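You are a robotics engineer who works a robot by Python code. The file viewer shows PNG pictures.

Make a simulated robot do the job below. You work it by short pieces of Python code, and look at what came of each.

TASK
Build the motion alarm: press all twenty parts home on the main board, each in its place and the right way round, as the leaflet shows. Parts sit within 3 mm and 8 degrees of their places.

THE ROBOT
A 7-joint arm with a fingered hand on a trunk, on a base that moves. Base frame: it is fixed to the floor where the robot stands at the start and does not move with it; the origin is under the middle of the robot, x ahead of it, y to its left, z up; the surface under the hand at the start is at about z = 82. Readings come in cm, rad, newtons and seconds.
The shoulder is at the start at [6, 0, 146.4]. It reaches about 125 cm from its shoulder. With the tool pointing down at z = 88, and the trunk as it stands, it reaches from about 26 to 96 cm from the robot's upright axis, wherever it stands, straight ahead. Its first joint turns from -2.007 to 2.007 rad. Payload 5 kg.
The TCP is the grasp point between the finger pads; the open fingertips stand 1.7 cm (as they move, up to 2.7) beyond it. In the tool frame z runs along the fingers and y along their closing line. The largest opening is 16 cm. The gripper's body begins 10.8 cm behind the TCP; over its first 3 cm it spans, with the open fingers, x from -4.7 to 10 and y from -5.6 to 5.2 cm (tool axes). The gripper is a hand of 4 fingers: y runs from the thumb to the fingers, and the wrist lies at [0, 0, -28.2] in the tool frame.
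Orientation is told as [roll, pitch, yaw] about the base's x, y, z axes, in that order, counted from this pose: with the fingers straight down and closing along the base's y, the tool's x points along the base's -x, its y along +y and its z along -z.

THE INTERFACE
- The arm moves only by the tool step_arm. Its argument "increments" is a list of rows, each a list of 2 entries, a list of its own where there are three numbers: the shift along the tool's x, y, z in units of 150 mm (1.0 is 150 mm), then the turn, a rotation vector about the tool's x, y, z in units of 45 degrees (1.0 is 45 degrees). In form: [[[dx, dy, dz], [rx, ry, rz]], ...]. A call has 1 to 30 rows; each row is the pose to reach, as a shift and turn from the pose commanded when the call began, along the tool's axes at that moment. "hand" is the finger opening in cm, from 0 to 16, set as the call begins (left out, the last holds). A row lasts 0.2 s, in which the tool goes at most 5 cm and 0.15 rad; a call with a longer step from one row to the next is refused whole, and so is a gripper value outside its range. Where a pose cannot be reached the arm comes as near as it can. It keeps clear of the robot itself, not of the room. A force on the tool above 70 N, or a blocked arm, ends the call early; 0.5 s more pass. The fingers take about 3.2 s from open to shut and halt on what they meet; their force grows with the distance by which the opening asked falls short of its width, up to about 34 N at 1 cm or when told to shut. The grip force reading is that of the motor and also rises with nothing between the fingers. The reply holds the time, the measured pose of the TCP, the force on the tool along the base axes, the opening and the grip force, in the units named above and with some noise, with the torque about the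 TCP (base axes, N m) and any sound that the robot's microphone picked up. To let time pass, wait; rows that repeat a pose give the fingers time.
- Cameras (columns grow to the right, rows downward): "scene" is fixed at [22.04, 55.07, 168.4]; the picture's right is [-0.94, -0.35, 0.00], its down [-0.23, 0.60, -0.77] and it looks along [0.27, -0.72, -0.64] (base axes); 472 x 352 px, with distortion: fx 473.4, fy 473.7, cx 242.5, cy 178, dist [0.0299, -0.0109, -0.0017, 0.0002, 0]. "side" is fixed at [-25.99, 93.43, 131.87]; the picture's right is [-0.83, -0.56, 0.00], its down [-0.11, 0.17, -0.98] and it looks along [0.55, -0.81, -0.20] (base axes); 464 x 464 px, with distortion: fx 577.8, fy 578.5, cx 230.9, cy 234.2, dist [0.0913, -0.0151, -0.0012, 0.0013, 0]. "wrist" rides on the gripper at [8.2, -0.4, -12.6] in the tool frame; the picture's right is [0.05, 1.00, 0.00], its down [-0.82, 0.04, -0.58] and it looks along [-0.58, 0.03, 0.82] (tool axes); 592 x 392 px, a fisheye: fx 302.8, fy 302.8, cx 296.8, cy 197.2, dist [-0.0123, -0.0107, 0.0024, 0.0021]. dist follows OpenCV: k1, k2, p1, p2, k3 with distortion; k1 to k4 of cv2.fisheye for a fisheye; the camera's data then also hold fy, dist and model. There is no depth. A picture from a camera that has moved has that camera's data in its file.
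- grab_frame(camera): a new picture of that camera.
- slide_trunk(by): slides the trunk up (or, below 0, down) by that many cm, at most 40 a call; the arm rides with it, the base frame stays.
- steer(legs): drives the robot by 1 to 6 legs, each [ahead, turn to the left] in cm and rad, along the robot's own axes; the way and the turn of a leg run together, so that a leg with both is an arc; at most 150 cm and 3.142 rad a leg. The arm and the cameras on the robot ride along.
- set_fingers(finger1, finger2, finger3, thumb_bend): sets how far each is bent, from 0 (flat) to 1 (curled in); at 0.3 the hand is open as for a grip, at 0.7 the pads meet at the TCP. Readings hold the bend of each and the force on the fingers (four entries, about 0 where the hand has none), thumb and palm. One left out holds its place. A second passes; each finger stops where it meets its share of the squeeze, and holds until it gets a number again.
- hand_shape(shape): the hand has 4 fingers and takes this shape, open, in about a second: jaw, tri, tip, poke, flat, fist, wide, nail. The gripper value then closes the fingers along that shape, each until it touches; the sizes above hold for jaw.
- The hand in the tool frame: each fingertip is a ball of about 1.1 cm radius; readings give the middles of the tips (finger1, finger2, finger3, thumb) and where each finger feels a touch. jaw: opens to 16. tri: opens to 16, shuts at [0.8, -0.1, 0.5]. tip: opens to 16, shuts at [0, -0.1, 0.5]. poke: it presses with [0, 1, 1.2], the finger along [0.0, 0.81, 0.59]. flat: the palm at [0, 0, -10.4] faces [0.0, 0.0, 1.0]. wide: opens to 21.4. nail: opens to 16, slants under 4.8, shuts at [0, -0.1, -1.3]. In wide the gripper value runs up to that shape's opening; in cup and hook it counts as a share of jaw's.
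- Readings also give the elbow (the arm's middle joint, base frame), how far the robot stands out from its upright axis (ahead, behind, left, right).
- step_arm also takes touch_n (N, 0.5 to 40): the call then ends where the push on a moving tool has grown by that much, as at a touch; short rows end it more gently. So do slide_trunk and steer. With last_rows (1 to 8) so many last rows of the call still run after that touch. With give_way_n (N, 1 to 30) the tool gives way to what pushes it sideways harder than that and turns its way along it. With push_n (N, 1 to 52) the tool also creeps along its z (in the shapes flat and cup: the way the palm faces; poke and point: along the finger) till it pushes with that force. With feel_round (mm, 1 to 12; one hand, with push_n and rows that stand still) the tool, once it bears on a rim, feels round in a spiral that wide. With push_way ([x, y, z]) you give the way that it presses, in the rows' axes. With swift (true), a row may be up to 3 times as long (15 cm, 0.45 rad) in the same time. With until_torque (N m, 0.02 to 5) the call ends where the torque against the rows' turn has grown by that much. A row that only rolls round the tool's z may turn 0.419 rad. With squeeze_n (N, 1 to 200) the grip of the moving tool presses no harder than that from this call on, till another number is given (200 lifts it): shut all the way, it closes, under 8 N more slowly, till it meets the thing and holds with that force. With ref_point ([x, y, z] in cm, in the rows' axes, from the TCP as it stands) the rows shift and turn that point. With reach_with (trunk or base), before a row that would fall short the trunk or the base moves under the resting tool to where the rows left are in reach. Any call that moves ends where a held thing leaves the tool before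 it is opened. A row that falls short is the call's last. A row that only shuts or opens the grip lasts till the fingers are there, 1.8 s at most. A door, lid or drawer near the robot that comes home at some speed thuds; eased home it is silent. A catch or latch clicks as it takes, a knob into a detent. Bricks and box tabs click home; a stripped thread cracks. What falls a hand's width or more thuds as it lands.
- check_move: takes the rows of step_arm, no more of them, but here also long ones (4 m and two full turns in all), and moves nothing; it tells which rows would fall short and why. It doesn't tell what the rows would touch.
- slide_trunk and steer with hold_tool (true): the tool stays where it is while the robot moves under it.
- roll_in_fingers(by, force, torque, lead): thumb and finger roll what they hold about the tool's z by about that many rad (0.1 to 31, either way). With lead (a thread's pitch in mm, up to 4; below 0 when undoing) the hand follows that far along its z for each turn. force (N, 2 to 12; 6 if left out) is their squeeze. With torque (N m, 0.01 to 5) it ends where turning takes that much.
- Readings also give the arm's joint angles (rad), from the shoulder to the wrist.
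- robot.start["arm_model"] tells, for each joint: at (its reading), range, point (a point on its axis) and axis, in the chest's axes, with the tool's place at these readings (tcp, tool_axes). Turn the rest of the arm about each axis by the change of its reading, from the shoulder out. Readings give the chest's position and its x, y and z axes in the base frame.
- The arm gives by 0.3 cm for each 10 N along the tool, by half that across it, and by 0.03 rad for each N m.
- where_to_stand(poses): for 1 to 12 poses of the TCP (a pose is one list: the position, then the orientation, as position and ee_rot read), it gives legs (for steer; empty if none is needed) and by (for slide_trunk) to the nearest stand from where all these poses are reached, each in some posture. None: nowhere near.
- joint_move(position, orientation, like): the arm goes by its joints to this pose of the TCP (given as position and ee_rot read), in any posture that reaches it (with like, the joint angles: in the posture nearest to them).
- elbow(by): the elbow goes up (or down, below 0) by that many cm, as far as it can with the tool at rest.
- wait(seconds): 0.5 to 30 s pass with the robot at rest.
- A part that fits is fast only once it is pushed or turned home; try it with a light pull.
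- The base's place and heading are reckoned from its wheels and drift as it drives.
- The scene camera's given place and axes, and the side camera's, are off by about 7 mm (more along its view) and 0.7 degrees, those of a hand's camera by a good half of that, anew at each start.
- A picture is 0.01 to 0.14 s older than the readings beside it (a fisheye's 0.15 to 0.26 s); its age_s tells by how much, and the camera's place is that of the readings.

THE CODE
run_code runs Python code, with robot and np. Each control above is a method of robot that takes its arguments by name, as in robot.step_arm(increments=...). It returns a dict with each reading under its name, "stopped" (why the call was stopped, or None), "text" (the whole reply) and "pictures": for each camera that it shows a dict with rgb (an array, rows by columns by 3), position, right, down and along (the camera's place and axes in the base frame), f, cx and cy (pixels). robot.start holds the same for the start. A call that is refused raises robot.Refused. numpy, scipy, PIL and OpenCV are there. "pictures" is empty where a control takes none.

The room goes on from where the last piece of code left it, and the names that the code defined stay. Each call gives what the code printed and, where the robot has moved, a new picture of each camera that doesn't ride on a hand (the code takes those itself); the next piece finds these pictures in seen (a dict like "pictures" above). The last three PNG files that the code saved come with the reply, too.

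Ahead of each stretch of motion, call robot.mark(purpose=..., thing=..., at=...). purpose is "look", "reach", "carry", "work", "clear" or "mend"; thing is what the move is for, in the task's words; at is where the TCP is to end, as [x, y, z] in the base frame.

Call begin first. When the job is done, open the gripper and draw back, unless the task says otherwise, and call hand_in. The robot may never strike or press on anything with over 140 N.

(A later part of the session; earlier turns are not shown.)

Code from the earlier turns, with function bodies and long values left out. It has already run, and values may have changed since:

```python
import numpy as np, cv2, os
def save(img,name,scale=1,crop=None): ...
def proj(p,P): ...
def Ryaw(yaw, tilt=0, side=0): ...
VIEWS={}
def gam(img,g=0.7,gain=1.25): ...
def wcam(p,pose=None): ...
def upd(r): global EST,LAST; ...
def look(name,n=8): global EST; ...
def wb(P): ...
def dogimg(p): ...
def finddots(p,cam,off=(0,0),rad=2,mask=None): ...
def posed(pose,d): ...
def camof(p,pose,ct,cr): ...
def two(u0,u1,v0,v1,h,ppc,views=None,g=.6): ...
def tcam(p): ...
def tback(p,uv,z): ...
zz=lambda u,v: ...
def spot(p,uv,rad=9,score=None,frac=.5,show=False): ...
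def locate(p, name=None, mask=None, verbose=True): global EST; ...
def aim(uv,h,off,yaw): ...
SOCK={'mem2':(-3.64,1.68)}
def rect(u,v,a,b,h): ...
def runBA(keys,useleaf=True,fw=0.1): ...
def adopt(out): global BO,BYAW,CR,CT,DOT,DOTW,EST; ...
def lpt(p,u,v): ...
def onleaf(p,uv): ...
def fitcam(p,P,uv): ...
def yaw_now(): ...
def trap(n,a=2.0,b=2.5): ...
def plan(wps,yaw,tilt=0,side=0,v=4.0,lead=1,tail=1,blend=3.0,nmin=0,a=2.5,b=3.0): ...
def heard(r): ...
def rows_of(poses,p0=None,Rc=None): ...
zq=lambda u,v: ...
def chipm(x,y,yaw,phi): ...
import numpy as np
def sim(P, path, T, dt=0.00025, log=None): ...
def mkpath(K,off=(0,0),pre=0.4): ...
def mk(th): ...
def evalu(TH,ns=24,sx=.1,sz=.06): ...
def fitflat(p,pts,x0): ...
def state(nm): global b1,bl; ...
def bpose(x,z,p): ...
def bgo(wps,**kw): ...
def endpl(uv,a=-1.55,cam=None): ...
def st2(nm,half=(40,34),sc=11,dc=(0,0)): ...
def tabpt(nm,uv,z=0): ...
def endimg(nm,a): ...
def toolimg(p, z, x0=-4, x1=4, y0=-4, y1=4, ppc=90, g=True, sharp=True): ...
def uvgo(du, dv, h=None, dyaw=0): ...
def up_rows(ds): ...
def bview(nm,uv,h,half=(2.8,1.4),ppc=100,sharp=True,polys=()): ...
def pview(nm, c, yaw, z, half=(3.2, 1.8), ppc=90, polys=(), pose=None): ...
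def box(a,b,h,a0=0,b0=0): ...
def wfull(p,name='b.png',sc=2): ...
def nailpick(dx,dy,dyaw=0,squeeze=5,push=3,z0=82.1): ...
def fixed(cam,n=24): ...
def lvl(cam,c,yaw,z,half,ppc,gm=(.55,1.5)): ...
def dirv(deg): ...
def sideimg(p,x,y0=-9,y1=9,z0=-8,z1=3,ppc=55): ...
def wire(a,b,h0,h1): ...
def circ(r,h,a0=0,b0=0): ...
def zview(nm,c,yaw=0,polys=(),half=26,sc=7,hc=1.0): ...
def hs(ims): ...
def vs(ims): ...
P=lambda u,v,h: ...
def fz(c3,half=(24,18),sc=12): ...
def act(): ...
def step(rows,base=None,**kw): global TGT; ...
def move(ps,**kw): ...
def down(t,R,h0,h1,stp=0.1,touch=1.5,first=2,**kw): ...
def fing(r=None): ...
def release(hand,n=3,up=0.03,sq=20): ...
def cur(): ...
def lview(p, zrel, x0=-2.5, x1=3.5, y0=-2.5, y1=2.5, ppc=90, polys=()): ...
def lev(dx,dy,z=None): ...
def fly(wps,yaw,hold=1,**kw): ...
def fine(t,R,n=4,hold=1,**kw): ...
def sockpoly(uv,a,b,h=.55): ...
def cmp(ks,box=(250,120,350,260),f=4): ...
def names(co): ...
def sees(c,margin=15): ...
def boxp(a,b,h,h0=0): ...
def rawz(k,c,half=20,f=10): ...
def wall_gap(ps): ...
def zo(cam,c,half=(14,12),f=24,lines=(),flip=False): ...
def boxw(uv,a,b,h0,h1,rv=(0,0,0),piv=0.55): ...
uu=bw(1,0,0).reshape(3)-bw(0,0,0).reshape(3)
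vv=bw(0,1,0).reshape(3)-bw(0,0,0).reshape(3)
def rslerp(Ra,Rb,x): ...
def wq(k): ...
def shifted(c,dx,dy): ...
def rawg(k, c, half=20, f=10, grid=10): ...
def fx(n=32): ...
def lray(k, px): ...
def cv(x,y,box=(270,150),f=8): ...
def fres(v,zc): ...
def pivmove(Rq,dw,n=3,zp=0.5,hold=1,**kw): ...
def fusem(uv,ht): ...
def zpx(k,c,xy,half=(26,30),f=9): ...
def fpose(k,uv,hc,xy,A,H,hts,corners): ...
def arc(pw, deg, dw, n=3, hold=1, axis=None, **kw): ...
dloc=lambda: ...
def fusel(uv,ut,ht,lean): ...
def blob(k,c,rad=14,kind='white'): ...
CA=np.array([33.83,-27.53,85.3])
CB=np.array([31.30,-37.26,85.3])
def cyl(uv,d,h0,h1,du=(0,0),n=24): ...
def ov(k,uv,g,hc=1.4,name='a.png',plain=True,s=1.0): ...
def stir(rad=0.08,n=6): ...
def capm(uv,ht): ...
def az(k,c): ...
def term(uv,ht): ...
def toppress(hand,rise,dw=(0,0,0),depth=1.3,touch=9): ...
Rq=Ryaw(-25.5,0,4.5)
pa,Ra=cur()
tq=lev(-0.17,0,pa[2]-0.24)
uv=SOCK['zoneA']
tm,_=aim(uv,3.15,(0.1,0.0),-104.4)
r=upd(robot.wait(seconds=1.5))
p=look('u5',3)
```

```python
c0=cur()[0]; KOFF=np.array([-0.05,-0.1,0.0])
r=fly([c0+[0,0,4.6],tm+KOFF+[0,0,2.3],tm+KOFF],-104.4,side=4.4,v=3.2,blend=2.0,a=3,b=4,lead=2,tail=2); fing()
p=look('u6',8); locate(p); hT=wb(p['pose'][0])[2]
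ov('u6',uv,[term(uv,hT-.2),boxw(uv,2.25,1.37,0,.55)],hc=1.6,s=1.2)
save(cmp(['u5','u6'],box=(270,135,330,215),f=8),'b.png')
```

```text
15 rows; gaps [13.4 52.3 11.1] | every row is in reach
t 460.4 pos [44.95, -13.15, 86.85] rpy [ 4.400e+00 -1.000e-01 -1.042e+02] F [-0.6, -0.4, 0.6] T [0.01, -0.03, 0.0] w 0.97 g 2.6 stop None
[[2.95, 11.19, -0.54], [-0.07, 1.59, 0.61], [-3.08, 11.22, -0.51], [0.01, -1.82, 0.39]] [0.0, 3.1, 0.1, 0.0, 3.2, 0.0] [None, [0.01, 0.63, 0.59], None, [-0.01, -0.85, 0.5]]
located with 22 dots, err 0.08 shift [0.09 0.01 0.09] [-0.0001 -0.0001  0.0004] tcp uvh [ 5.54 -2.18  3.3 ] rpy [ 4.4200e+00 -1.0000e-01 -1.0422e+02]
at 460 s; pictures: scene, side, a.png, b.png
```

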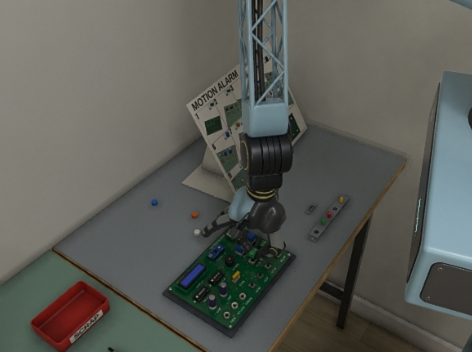

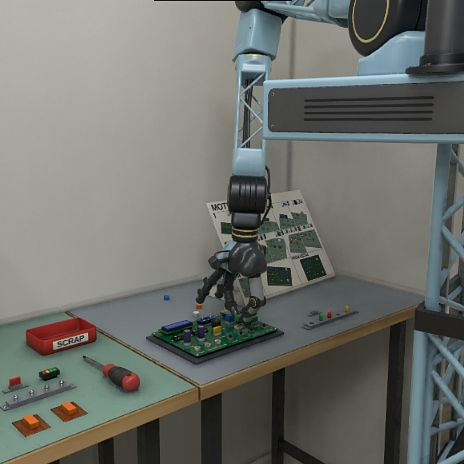

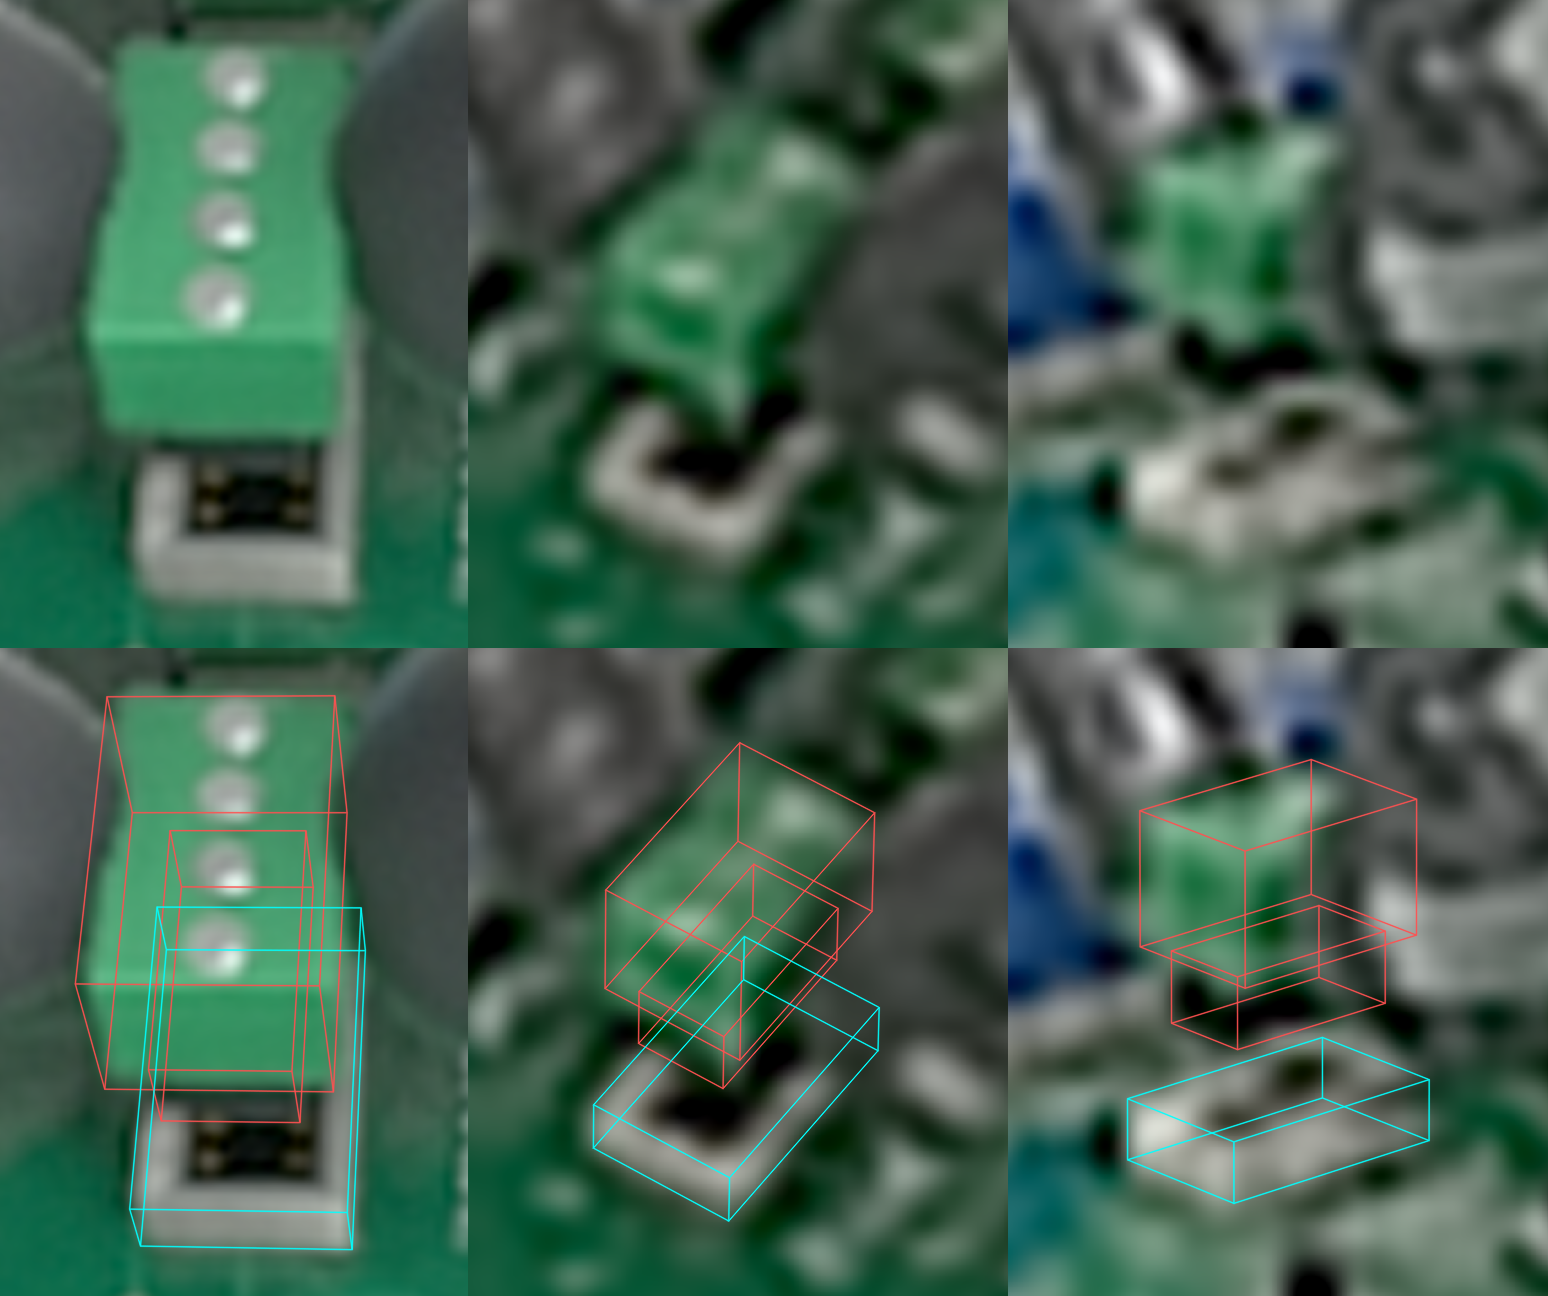

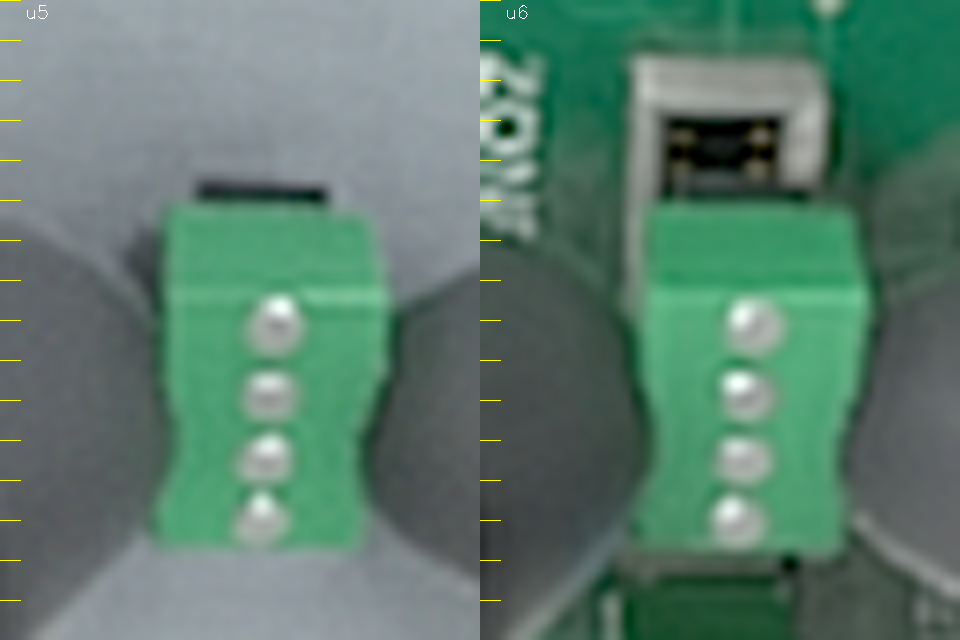

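```python
pa,Ra=cur(); tq=pa-0.03*uu+0.03*vv
robot.mark(purpose="work", thing="second terminal block", at=[float(x) for x in tq-[0,0,1.1]])
r=down(tq,Ra,pa[2]-0.4,pa[2]-1.3,stp=0.09,touch=2.0,first=2); fing()
p=look('u7',8); locate(p); hT=wb(p['pose'][0])[2]
ov('u7',uv,[term(uv,hT-.22),boxw(uv,2.25,1.37,0,.55)],hc=1.3,s=1.1)
```

```text
t 462.5 pos [45.01, -13.26, 86.2] rpy [ 4.500e+00 -1.000e-01 -1.042e+02] F [-0.4, 0.6, 0.4] T [-0.02, -0.01, -0.01] w 0.92 g 2.6 stop stopped in row 8: the force on the tool changed by as much as was asked; the commanded pose now lies on the row's line, as far along as the tool got
[0.0, 4.7, 0.0, 0.1, 3.6, 0.0] [None, [0.0, 1.13, 0.65], None, [-0.03, -0.79, 0.46]]
[[2.95, 11.19, -0.54], [-0.07, 1.59, 0.61], [-3.08, 11.22, -0.51], [-0.01, -1.9, 0.41]] [0.0, 4.7, 0.0, 0.1, 3.6, 0.0] [None, [0.0, 1.13, 0.65], None, [-0.03, -0.79, 0.46]]
located with 23 dots, err 0.1 shift [0.03 0.06 0.  ] [-0.0006 -0.0003  0.0001] tcp uvh [ 5.55 -2.11  2.45] rpy [   4.51   -0.11 -104.17]
at 463 s; pictures: scene, side, a.png
```

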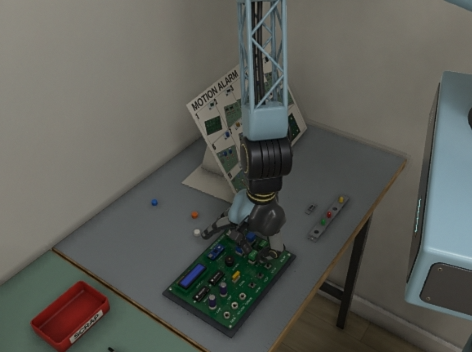

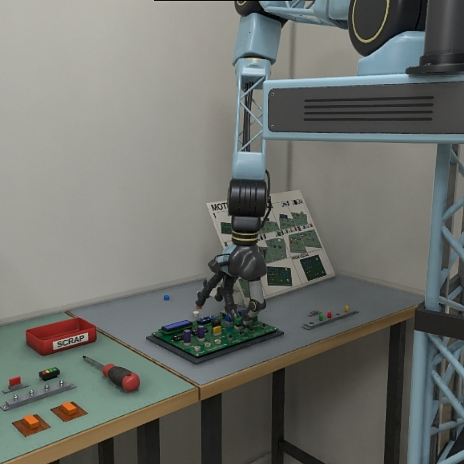

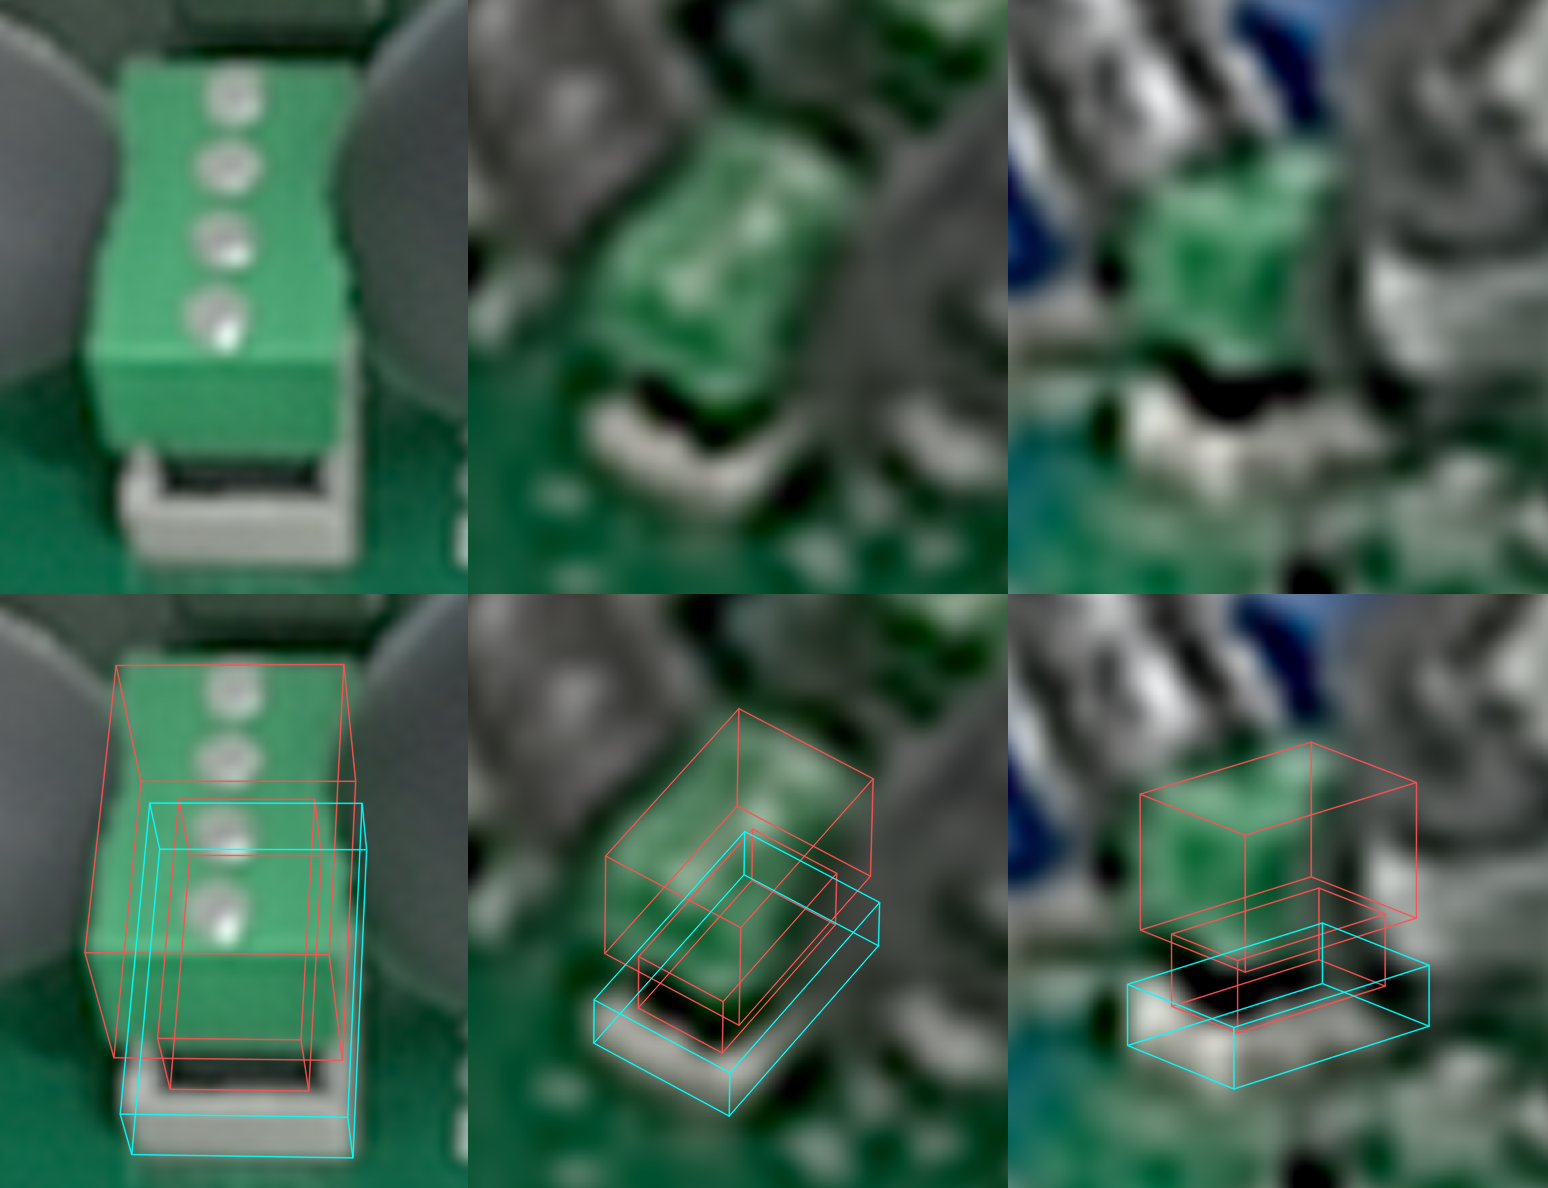

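```python
pa,Ra=cur()
r=move([(pa-x*vv+[0,0,d],Ra) for x,d in ((0,0),(0.03,0.02),(0.1,0.1),(0.13,0.16))],hand=1.75,squeeze_n=20); fing()
p=look('u8',8); locate(p); hT=wb(p['pose'][0])[2]
ov('u8',uv,[term(uv,1.9),boxw(uv,2.25,1.37,0,.55)],hc=1.3,s=1.1)
```

```text
t 464.5 pos [44.76, -13.22, 86.41] rpy [ 4.500e+00 -1.000e-01 -1.042e+02] F [-2.1, 0.3, 1.3] T [0.0, -0.01, 0.01] w 1.81 g 0.1 stop None
[[2.95, 11.19, -0.54], [-0.06, 1.94, 0.51], [-3.08, 11.22, -0.51], [0.04, -2.23, 0.39]] [0.1, 2.0, 0.0, 0.0, 0.1, 0.0] [None, [0.0, 3.14, 0.88], None, None]
located with 22 dots, err 0.09 shift [ 0.17  0.09 -0.04] [0.0006 0.0005 0.001 ] tcp uvh [ 5.55 -2.3   2.64] rpy [ 4.4600e+00 -9.0000e-02 -1.0418e+02]
at 465 s; pictures: scene, side, a.png
```

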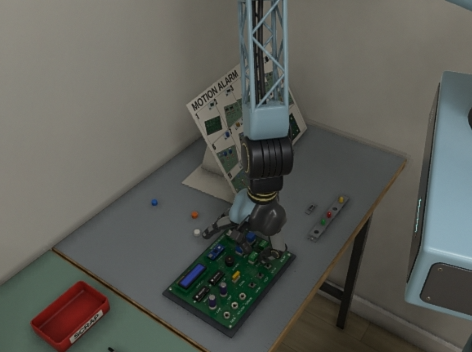

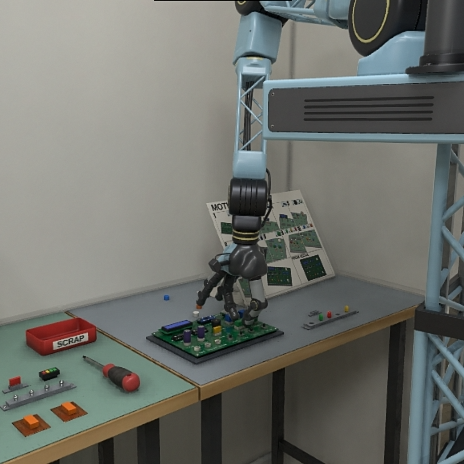

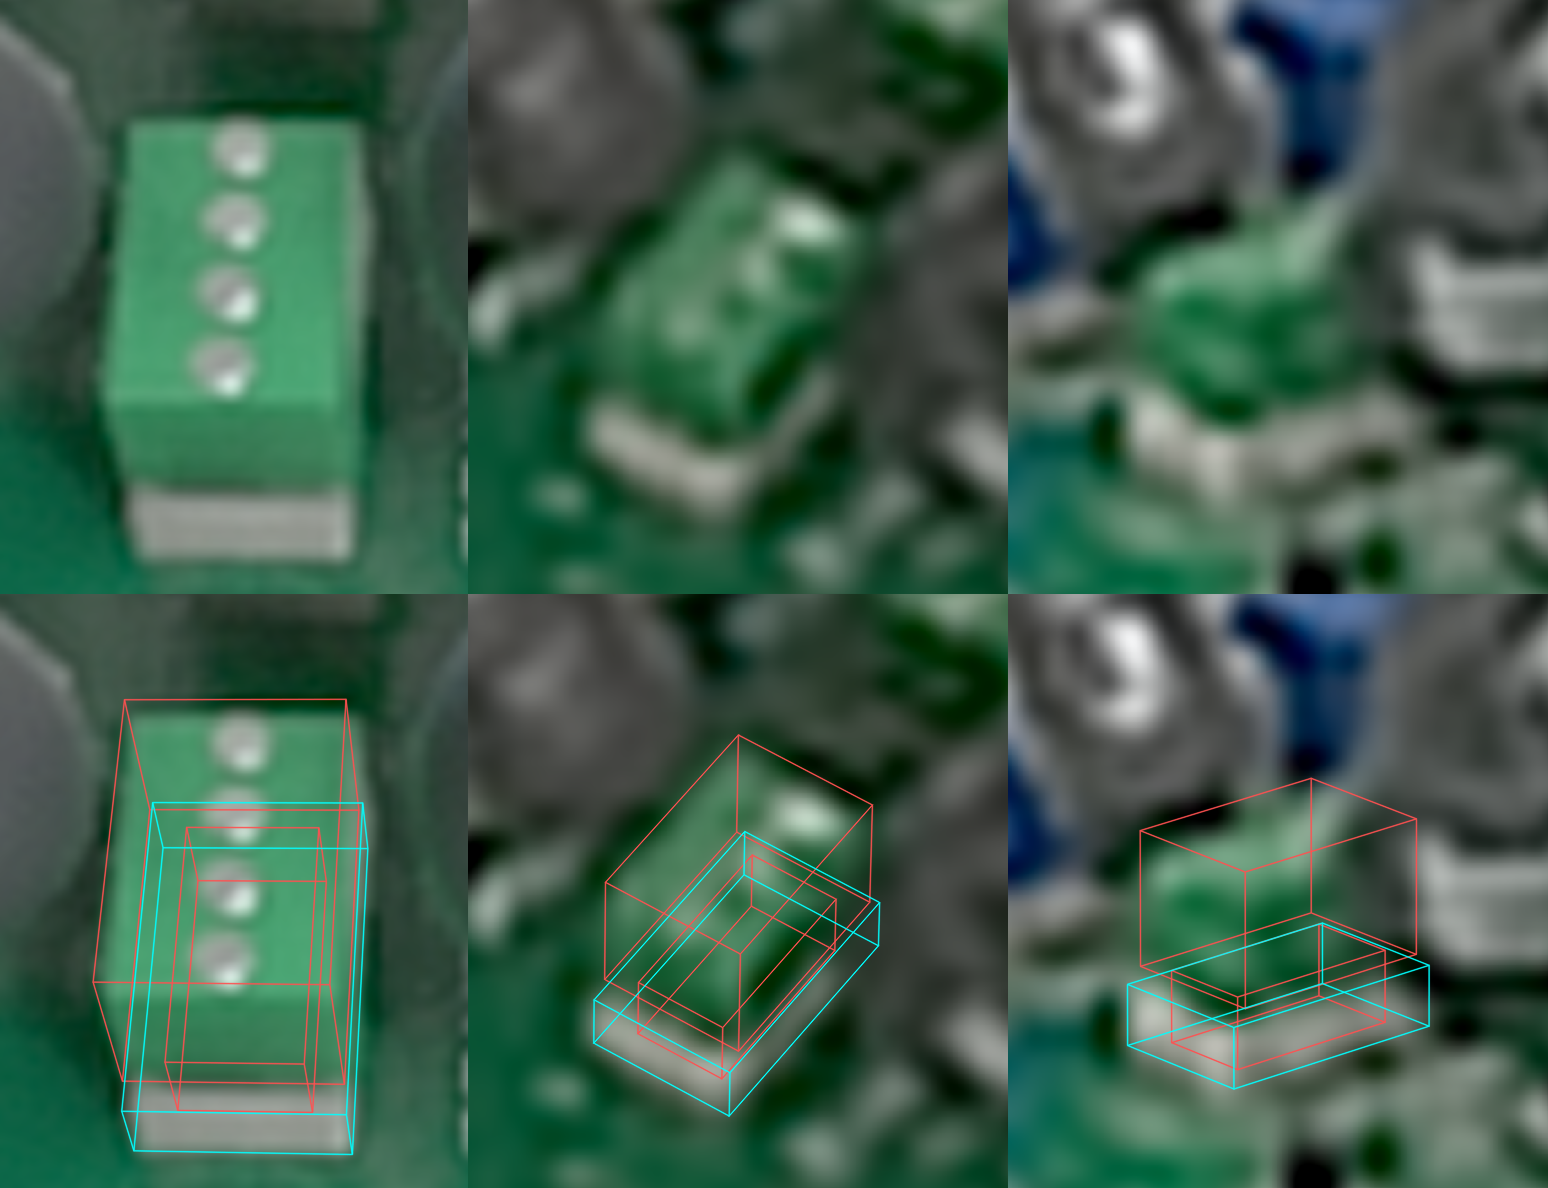

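```python
pa,Ra=cur()
r=move([(pa+[0,0,d],Ra) for d in (0.4,1.0,1.4)])
pb=pa+[0,0,1.4]; dw=0.2*vv-0.15*uu
r=move([(pb+dw*min(1,(i+1)/2)+[0,0,d],Ra) for i,d in enumerate([0,-0.03]+list(-np.arange(0.15,1.31,0.15)))],hand=0.1,touch_n=9); fing()
p=look('u9',6); locate(p); wfull(p,'b.png')
ov('u9',uv,[term(uv,1.8),boxw(uv,2.25,1.37,0,.55)],hc=1.3,s=1.0,plain=False)
```

```text
t 465.6 pos [44.82, -13.09, 87.65] rpy [ 4.500e+00 -1.000e-01 -1.042e+02] F [0.2, -0.7, 1.3] T [-0.01, 0.0, -0.05] w 1.87 g 0.0 stop None
>>> heard: snap
t 468.1 pos [45.23, -13.19, 87.05] rpy [ 4.400e+00 -1.000e-01 -1.042e+02] F [-0.2, -0.8, 8.5] T [0.0, 0.06, 0.01] w 0.01 g 20.2 stop None
[[3.0, 10.08, 0.19], [-0.01, 0.71, 0.58], [-2.95, 9.65, 0.38], [-0.05, -0.94, 0.31]] [0.1, 0.0, 0.0, 0.1, 0.1, 0.0] None
located with 24 dots, err 0.1 shift [ 0.06  0.04 -0.07] [-0.0003  0.0007  0.002 ] tcp uvh [ 5.44 -2.    3.23] rpy [   4.39   -0.12 -104.16]
at 468 s; pictures: scene, side, b.png, a.png
```

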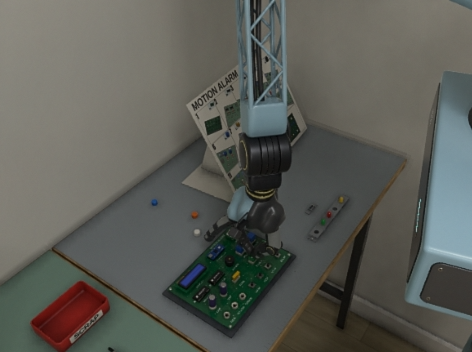

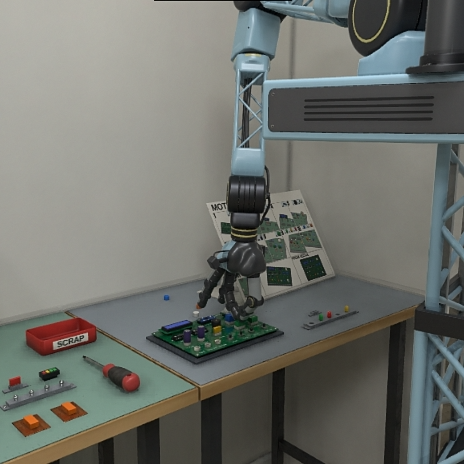

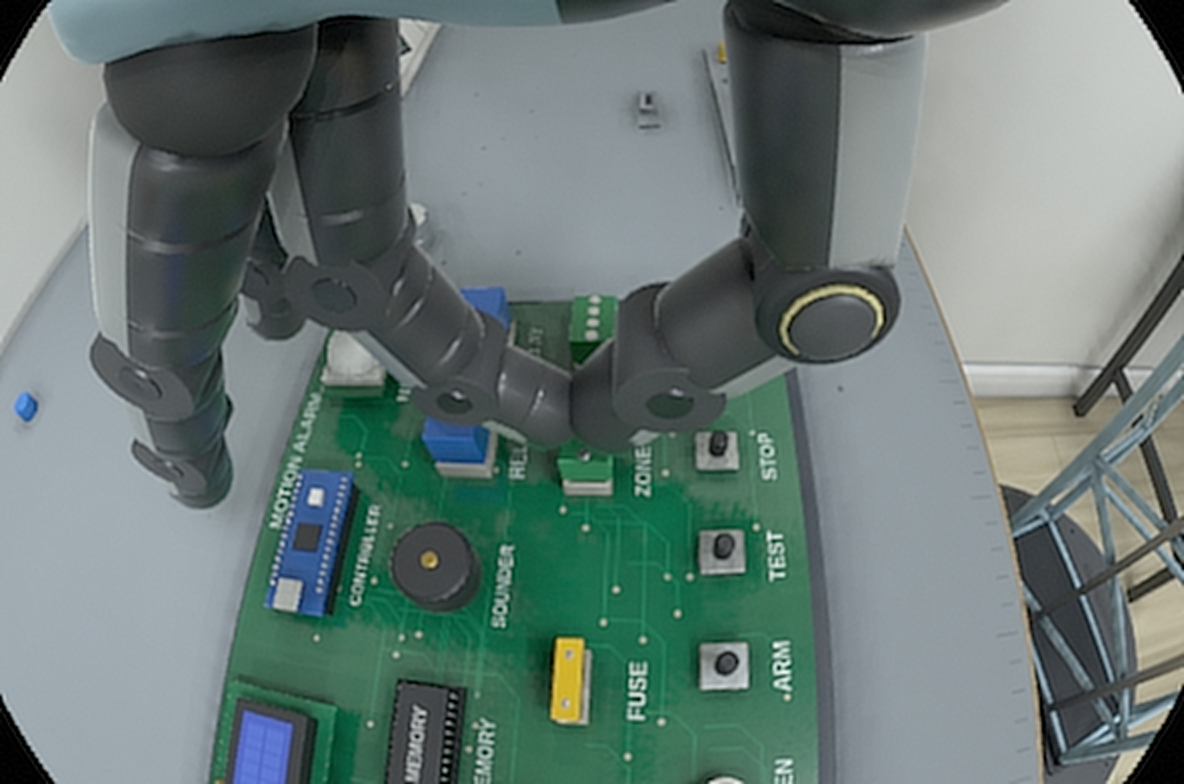

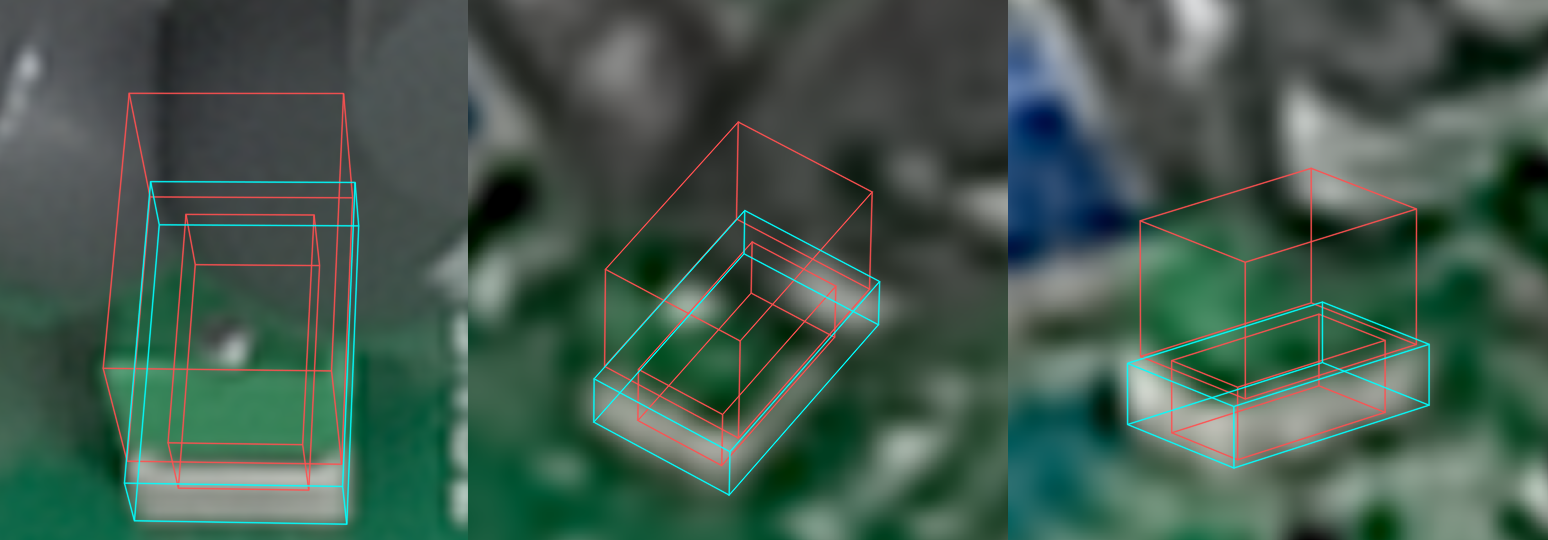

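```python
LG=CA+3.37*uu; LR=CA+6.72*uu; LY=CB+3.37*uu
print(LG,LR,LY)
def cylw(c,d,z0,z1,n=24):
    a=np.linspace(0,2*np.pi,n+1); return [np.c_[c[0]+d/2*np.cos(a),c[1]+d/2*np.sin(a),np.full(n+1,z)] for z in (z0,z1)]
def ledw(c,zt,d=1.0,zb=82.8):
    a=np.linspace(0,np.pi,13); out=cylw(c,d,zb,zt-d/2)
    for e in (uu,vv): out.append(np.array([np.r_[c[:2],zt-d/2]+e*d/2*np.cos(x)+[0,0,d/2*np.sin(x)] for x in a]))
    return out
ims=[]
for k in ('p1','g1','h1','t6','t1'):
    ims.append(zo(wq(k),np.r_[LR[:2],83.6],(22,22),8,[ledw(LR,84.4)],True))
ims2=[]
for k in ('p1','g1','h1','t6','t1'):
    ims2.append(zo(wq(k),np.r_[LR[:2],83.6],(22,22),8,[],True))
save(vs([hs(ims2),hs(ims)]),'a.png')
sc,sd=fx()
save(hs([zo(sc,np.r_[LR[:2],83.6],(24,24),14,[ledw(c,84.4) for c in (LR,LG,LY)]),zo(sd,np.r_[LR[:2],83.6],(24,24),14,[ledw(c,84.4) for c in (LR,LG,LY)])]),'b.png')
save(vs([bview('t6',(0,-5.85),0.55,half=(11.5,1.3),ppc=70),bview('t6',(0,-5.85),1.1,half=(11.5,1.3),ppc=70),bview('f3',(0,-5.85),1.1,half=(11.5,1.3),ppc=70),bview('u9',(0,-5.85),1.1,half=(11.5,1.3),ppc=70),bview('g4',(0,-5.85),.55,half=(11.5,1.3),ppc=70)]),'c.png')
```

```text
[ 32.98985816 -30.79359644  85.3       ] [ 32.15470233 -34.03782435  85.3       ] [ 30.45985816 -40.52359644  85.3       ]
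at 468 s; pictures: a.png, b.png, c.png
```

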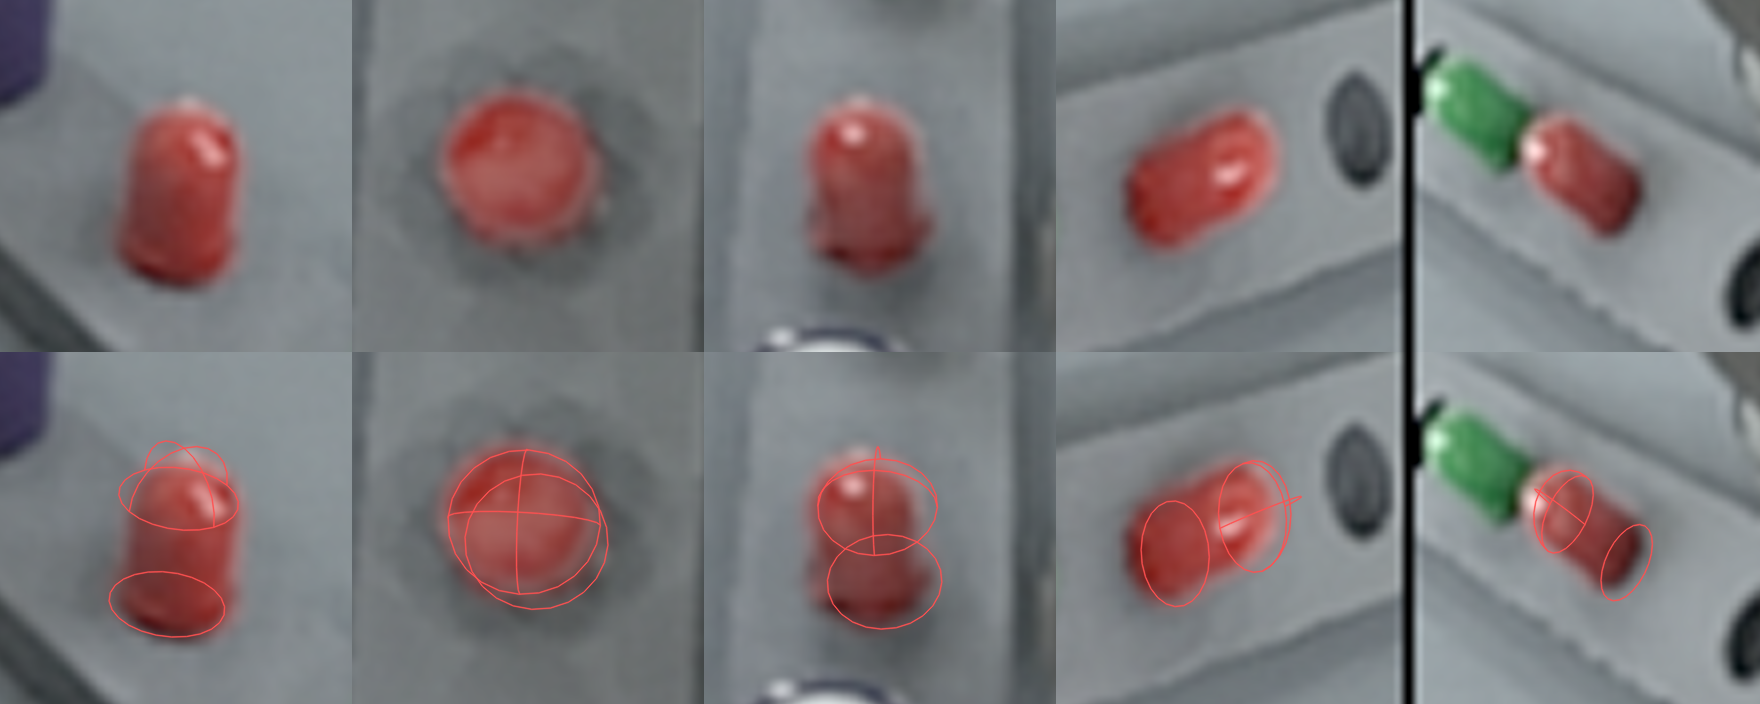

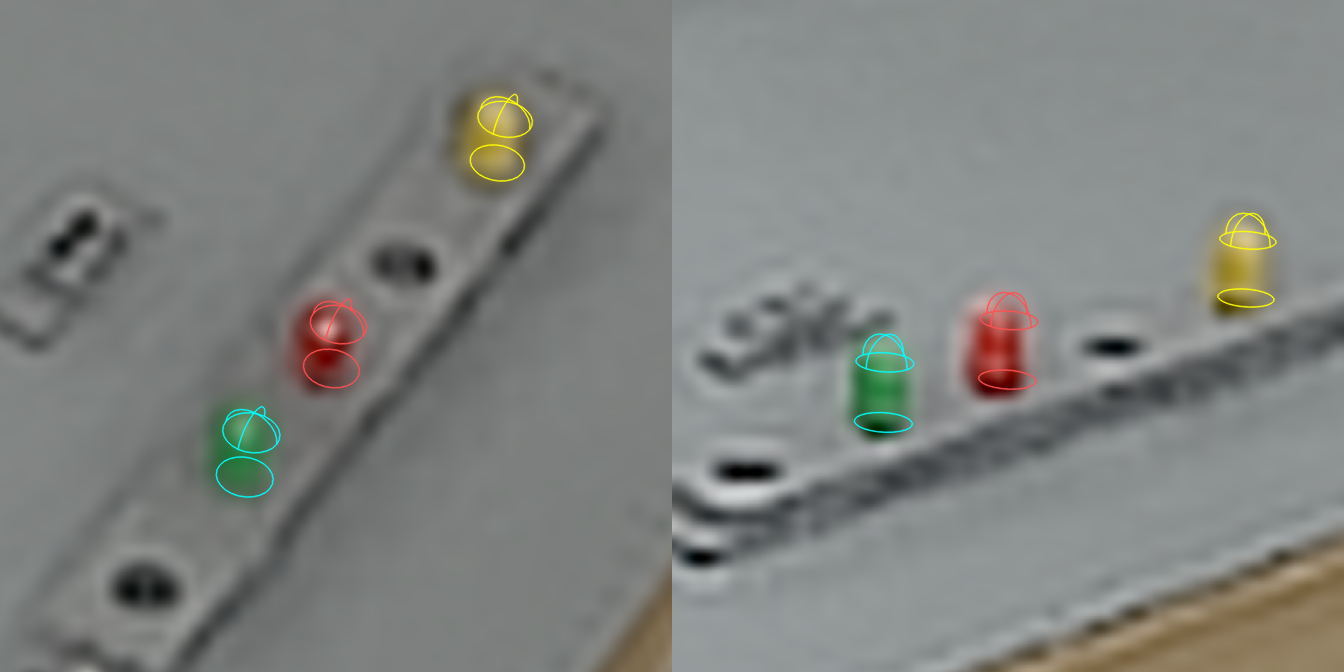

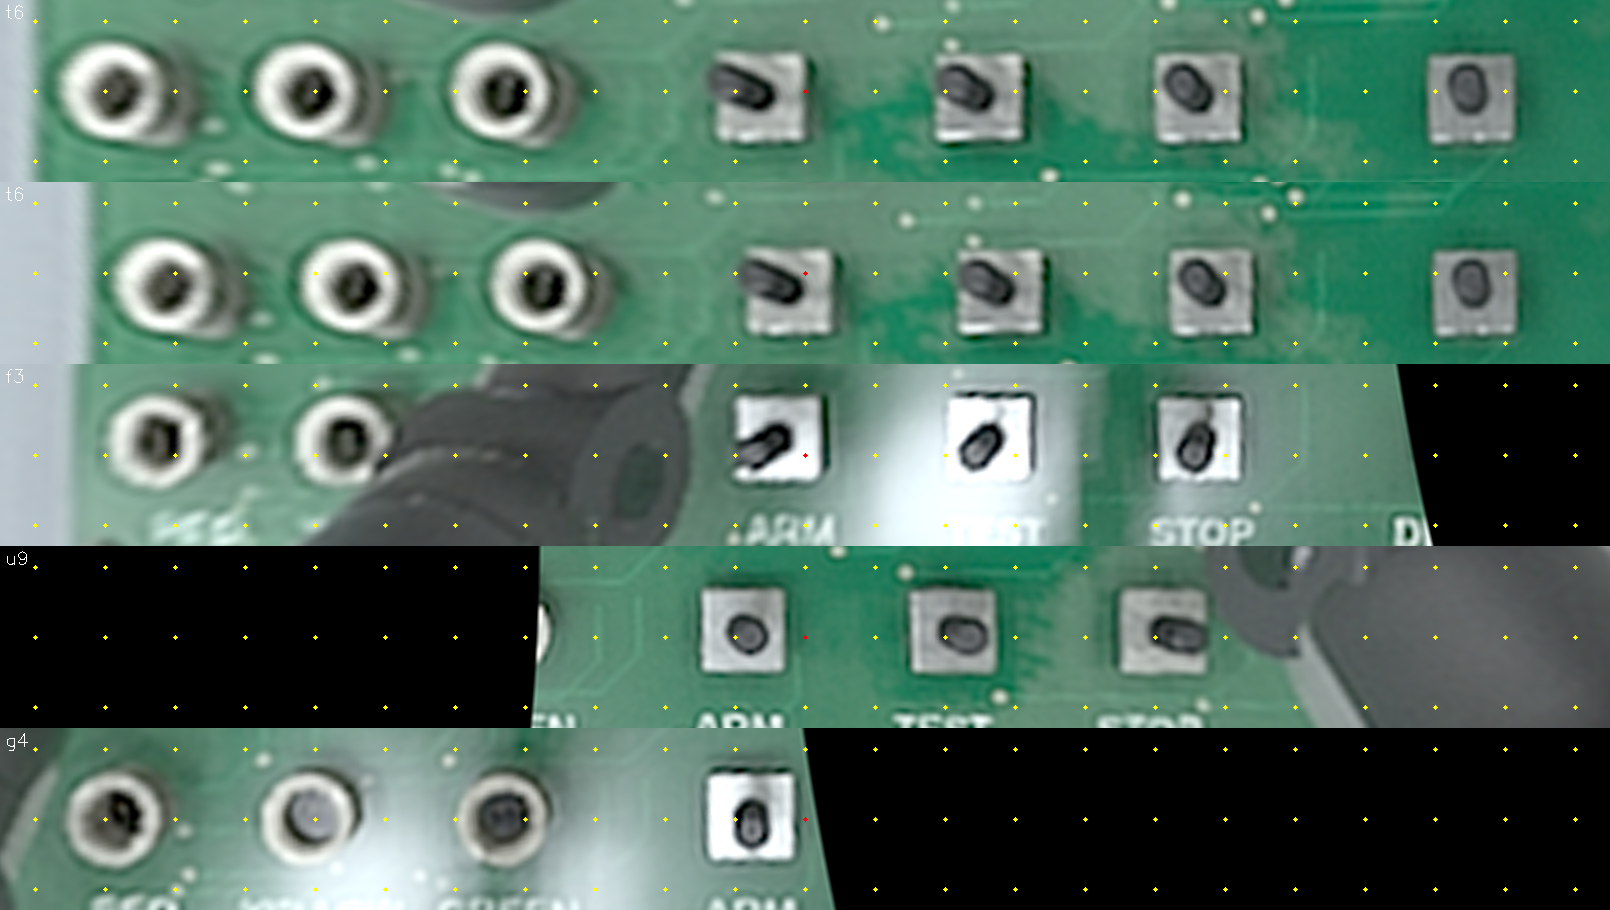

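```python
def yzview(k,x,y0=-9,y1=13,z0=-9,z1=3,ppc=50):
    q=VIEWS[k]; t,R_=q['pose']; cam=wcam(q)
    ys=y1-(np.arange(int((y1-y0)*ppc))+.5)/ppc; zs=z0+(np.arange(int((z1-z0)*ppc))+.5)/ppc; Y,Zz=np.meshgrid(ys,zs)
    uv_=proj(cam,t+np.c_[np.full(Y.size,x),Y.ravel(),Zz.ravel()]@R_.T).reshape(Y.shape+(2,)).astype(np.float32)
    im=np.ascontiguousarray(cv2.remap(gam(q['rgb'],.5,1.3).astype(np.float32),uv_[...,0],uv_[...,1],cv2.INTER_CUBIC).clip(0,255).astype(np.uint8))
    for y in range(y0+1,y1):
        cv2.putText(im,'%d'%y,(int((y1-y)*ppc)-6,14),0,.45,(255,255,0),1)
        for z in range(z0+1,z1): cv2.circle(im,(int((y1-y)*ppc),int((z-z0)*ppc)),2,(255,255,0) if y or z else (255,0,0),-1)
    for z in range(z0+1,z1): cv2.putText(im,'%d'%z,(2,int((z-z0)*ppc)+4),0,.45,(255,255,0),1)
    return im
save(vs([yzview('u5',1.2),yzview('u5',0.0)]),'a.png'); print(VIEWS['u5']['read']['fingertips'])
SOCK['green']=(-4.35,-5.84)
```

```text
[[2.95, 11.19, -0.54], [-0.07, 1.59, 0.61], [-3.08, 11.22, -0.51], [-0.02, -1.88, 0.38]]
at 468 s; pictures: a.png
```

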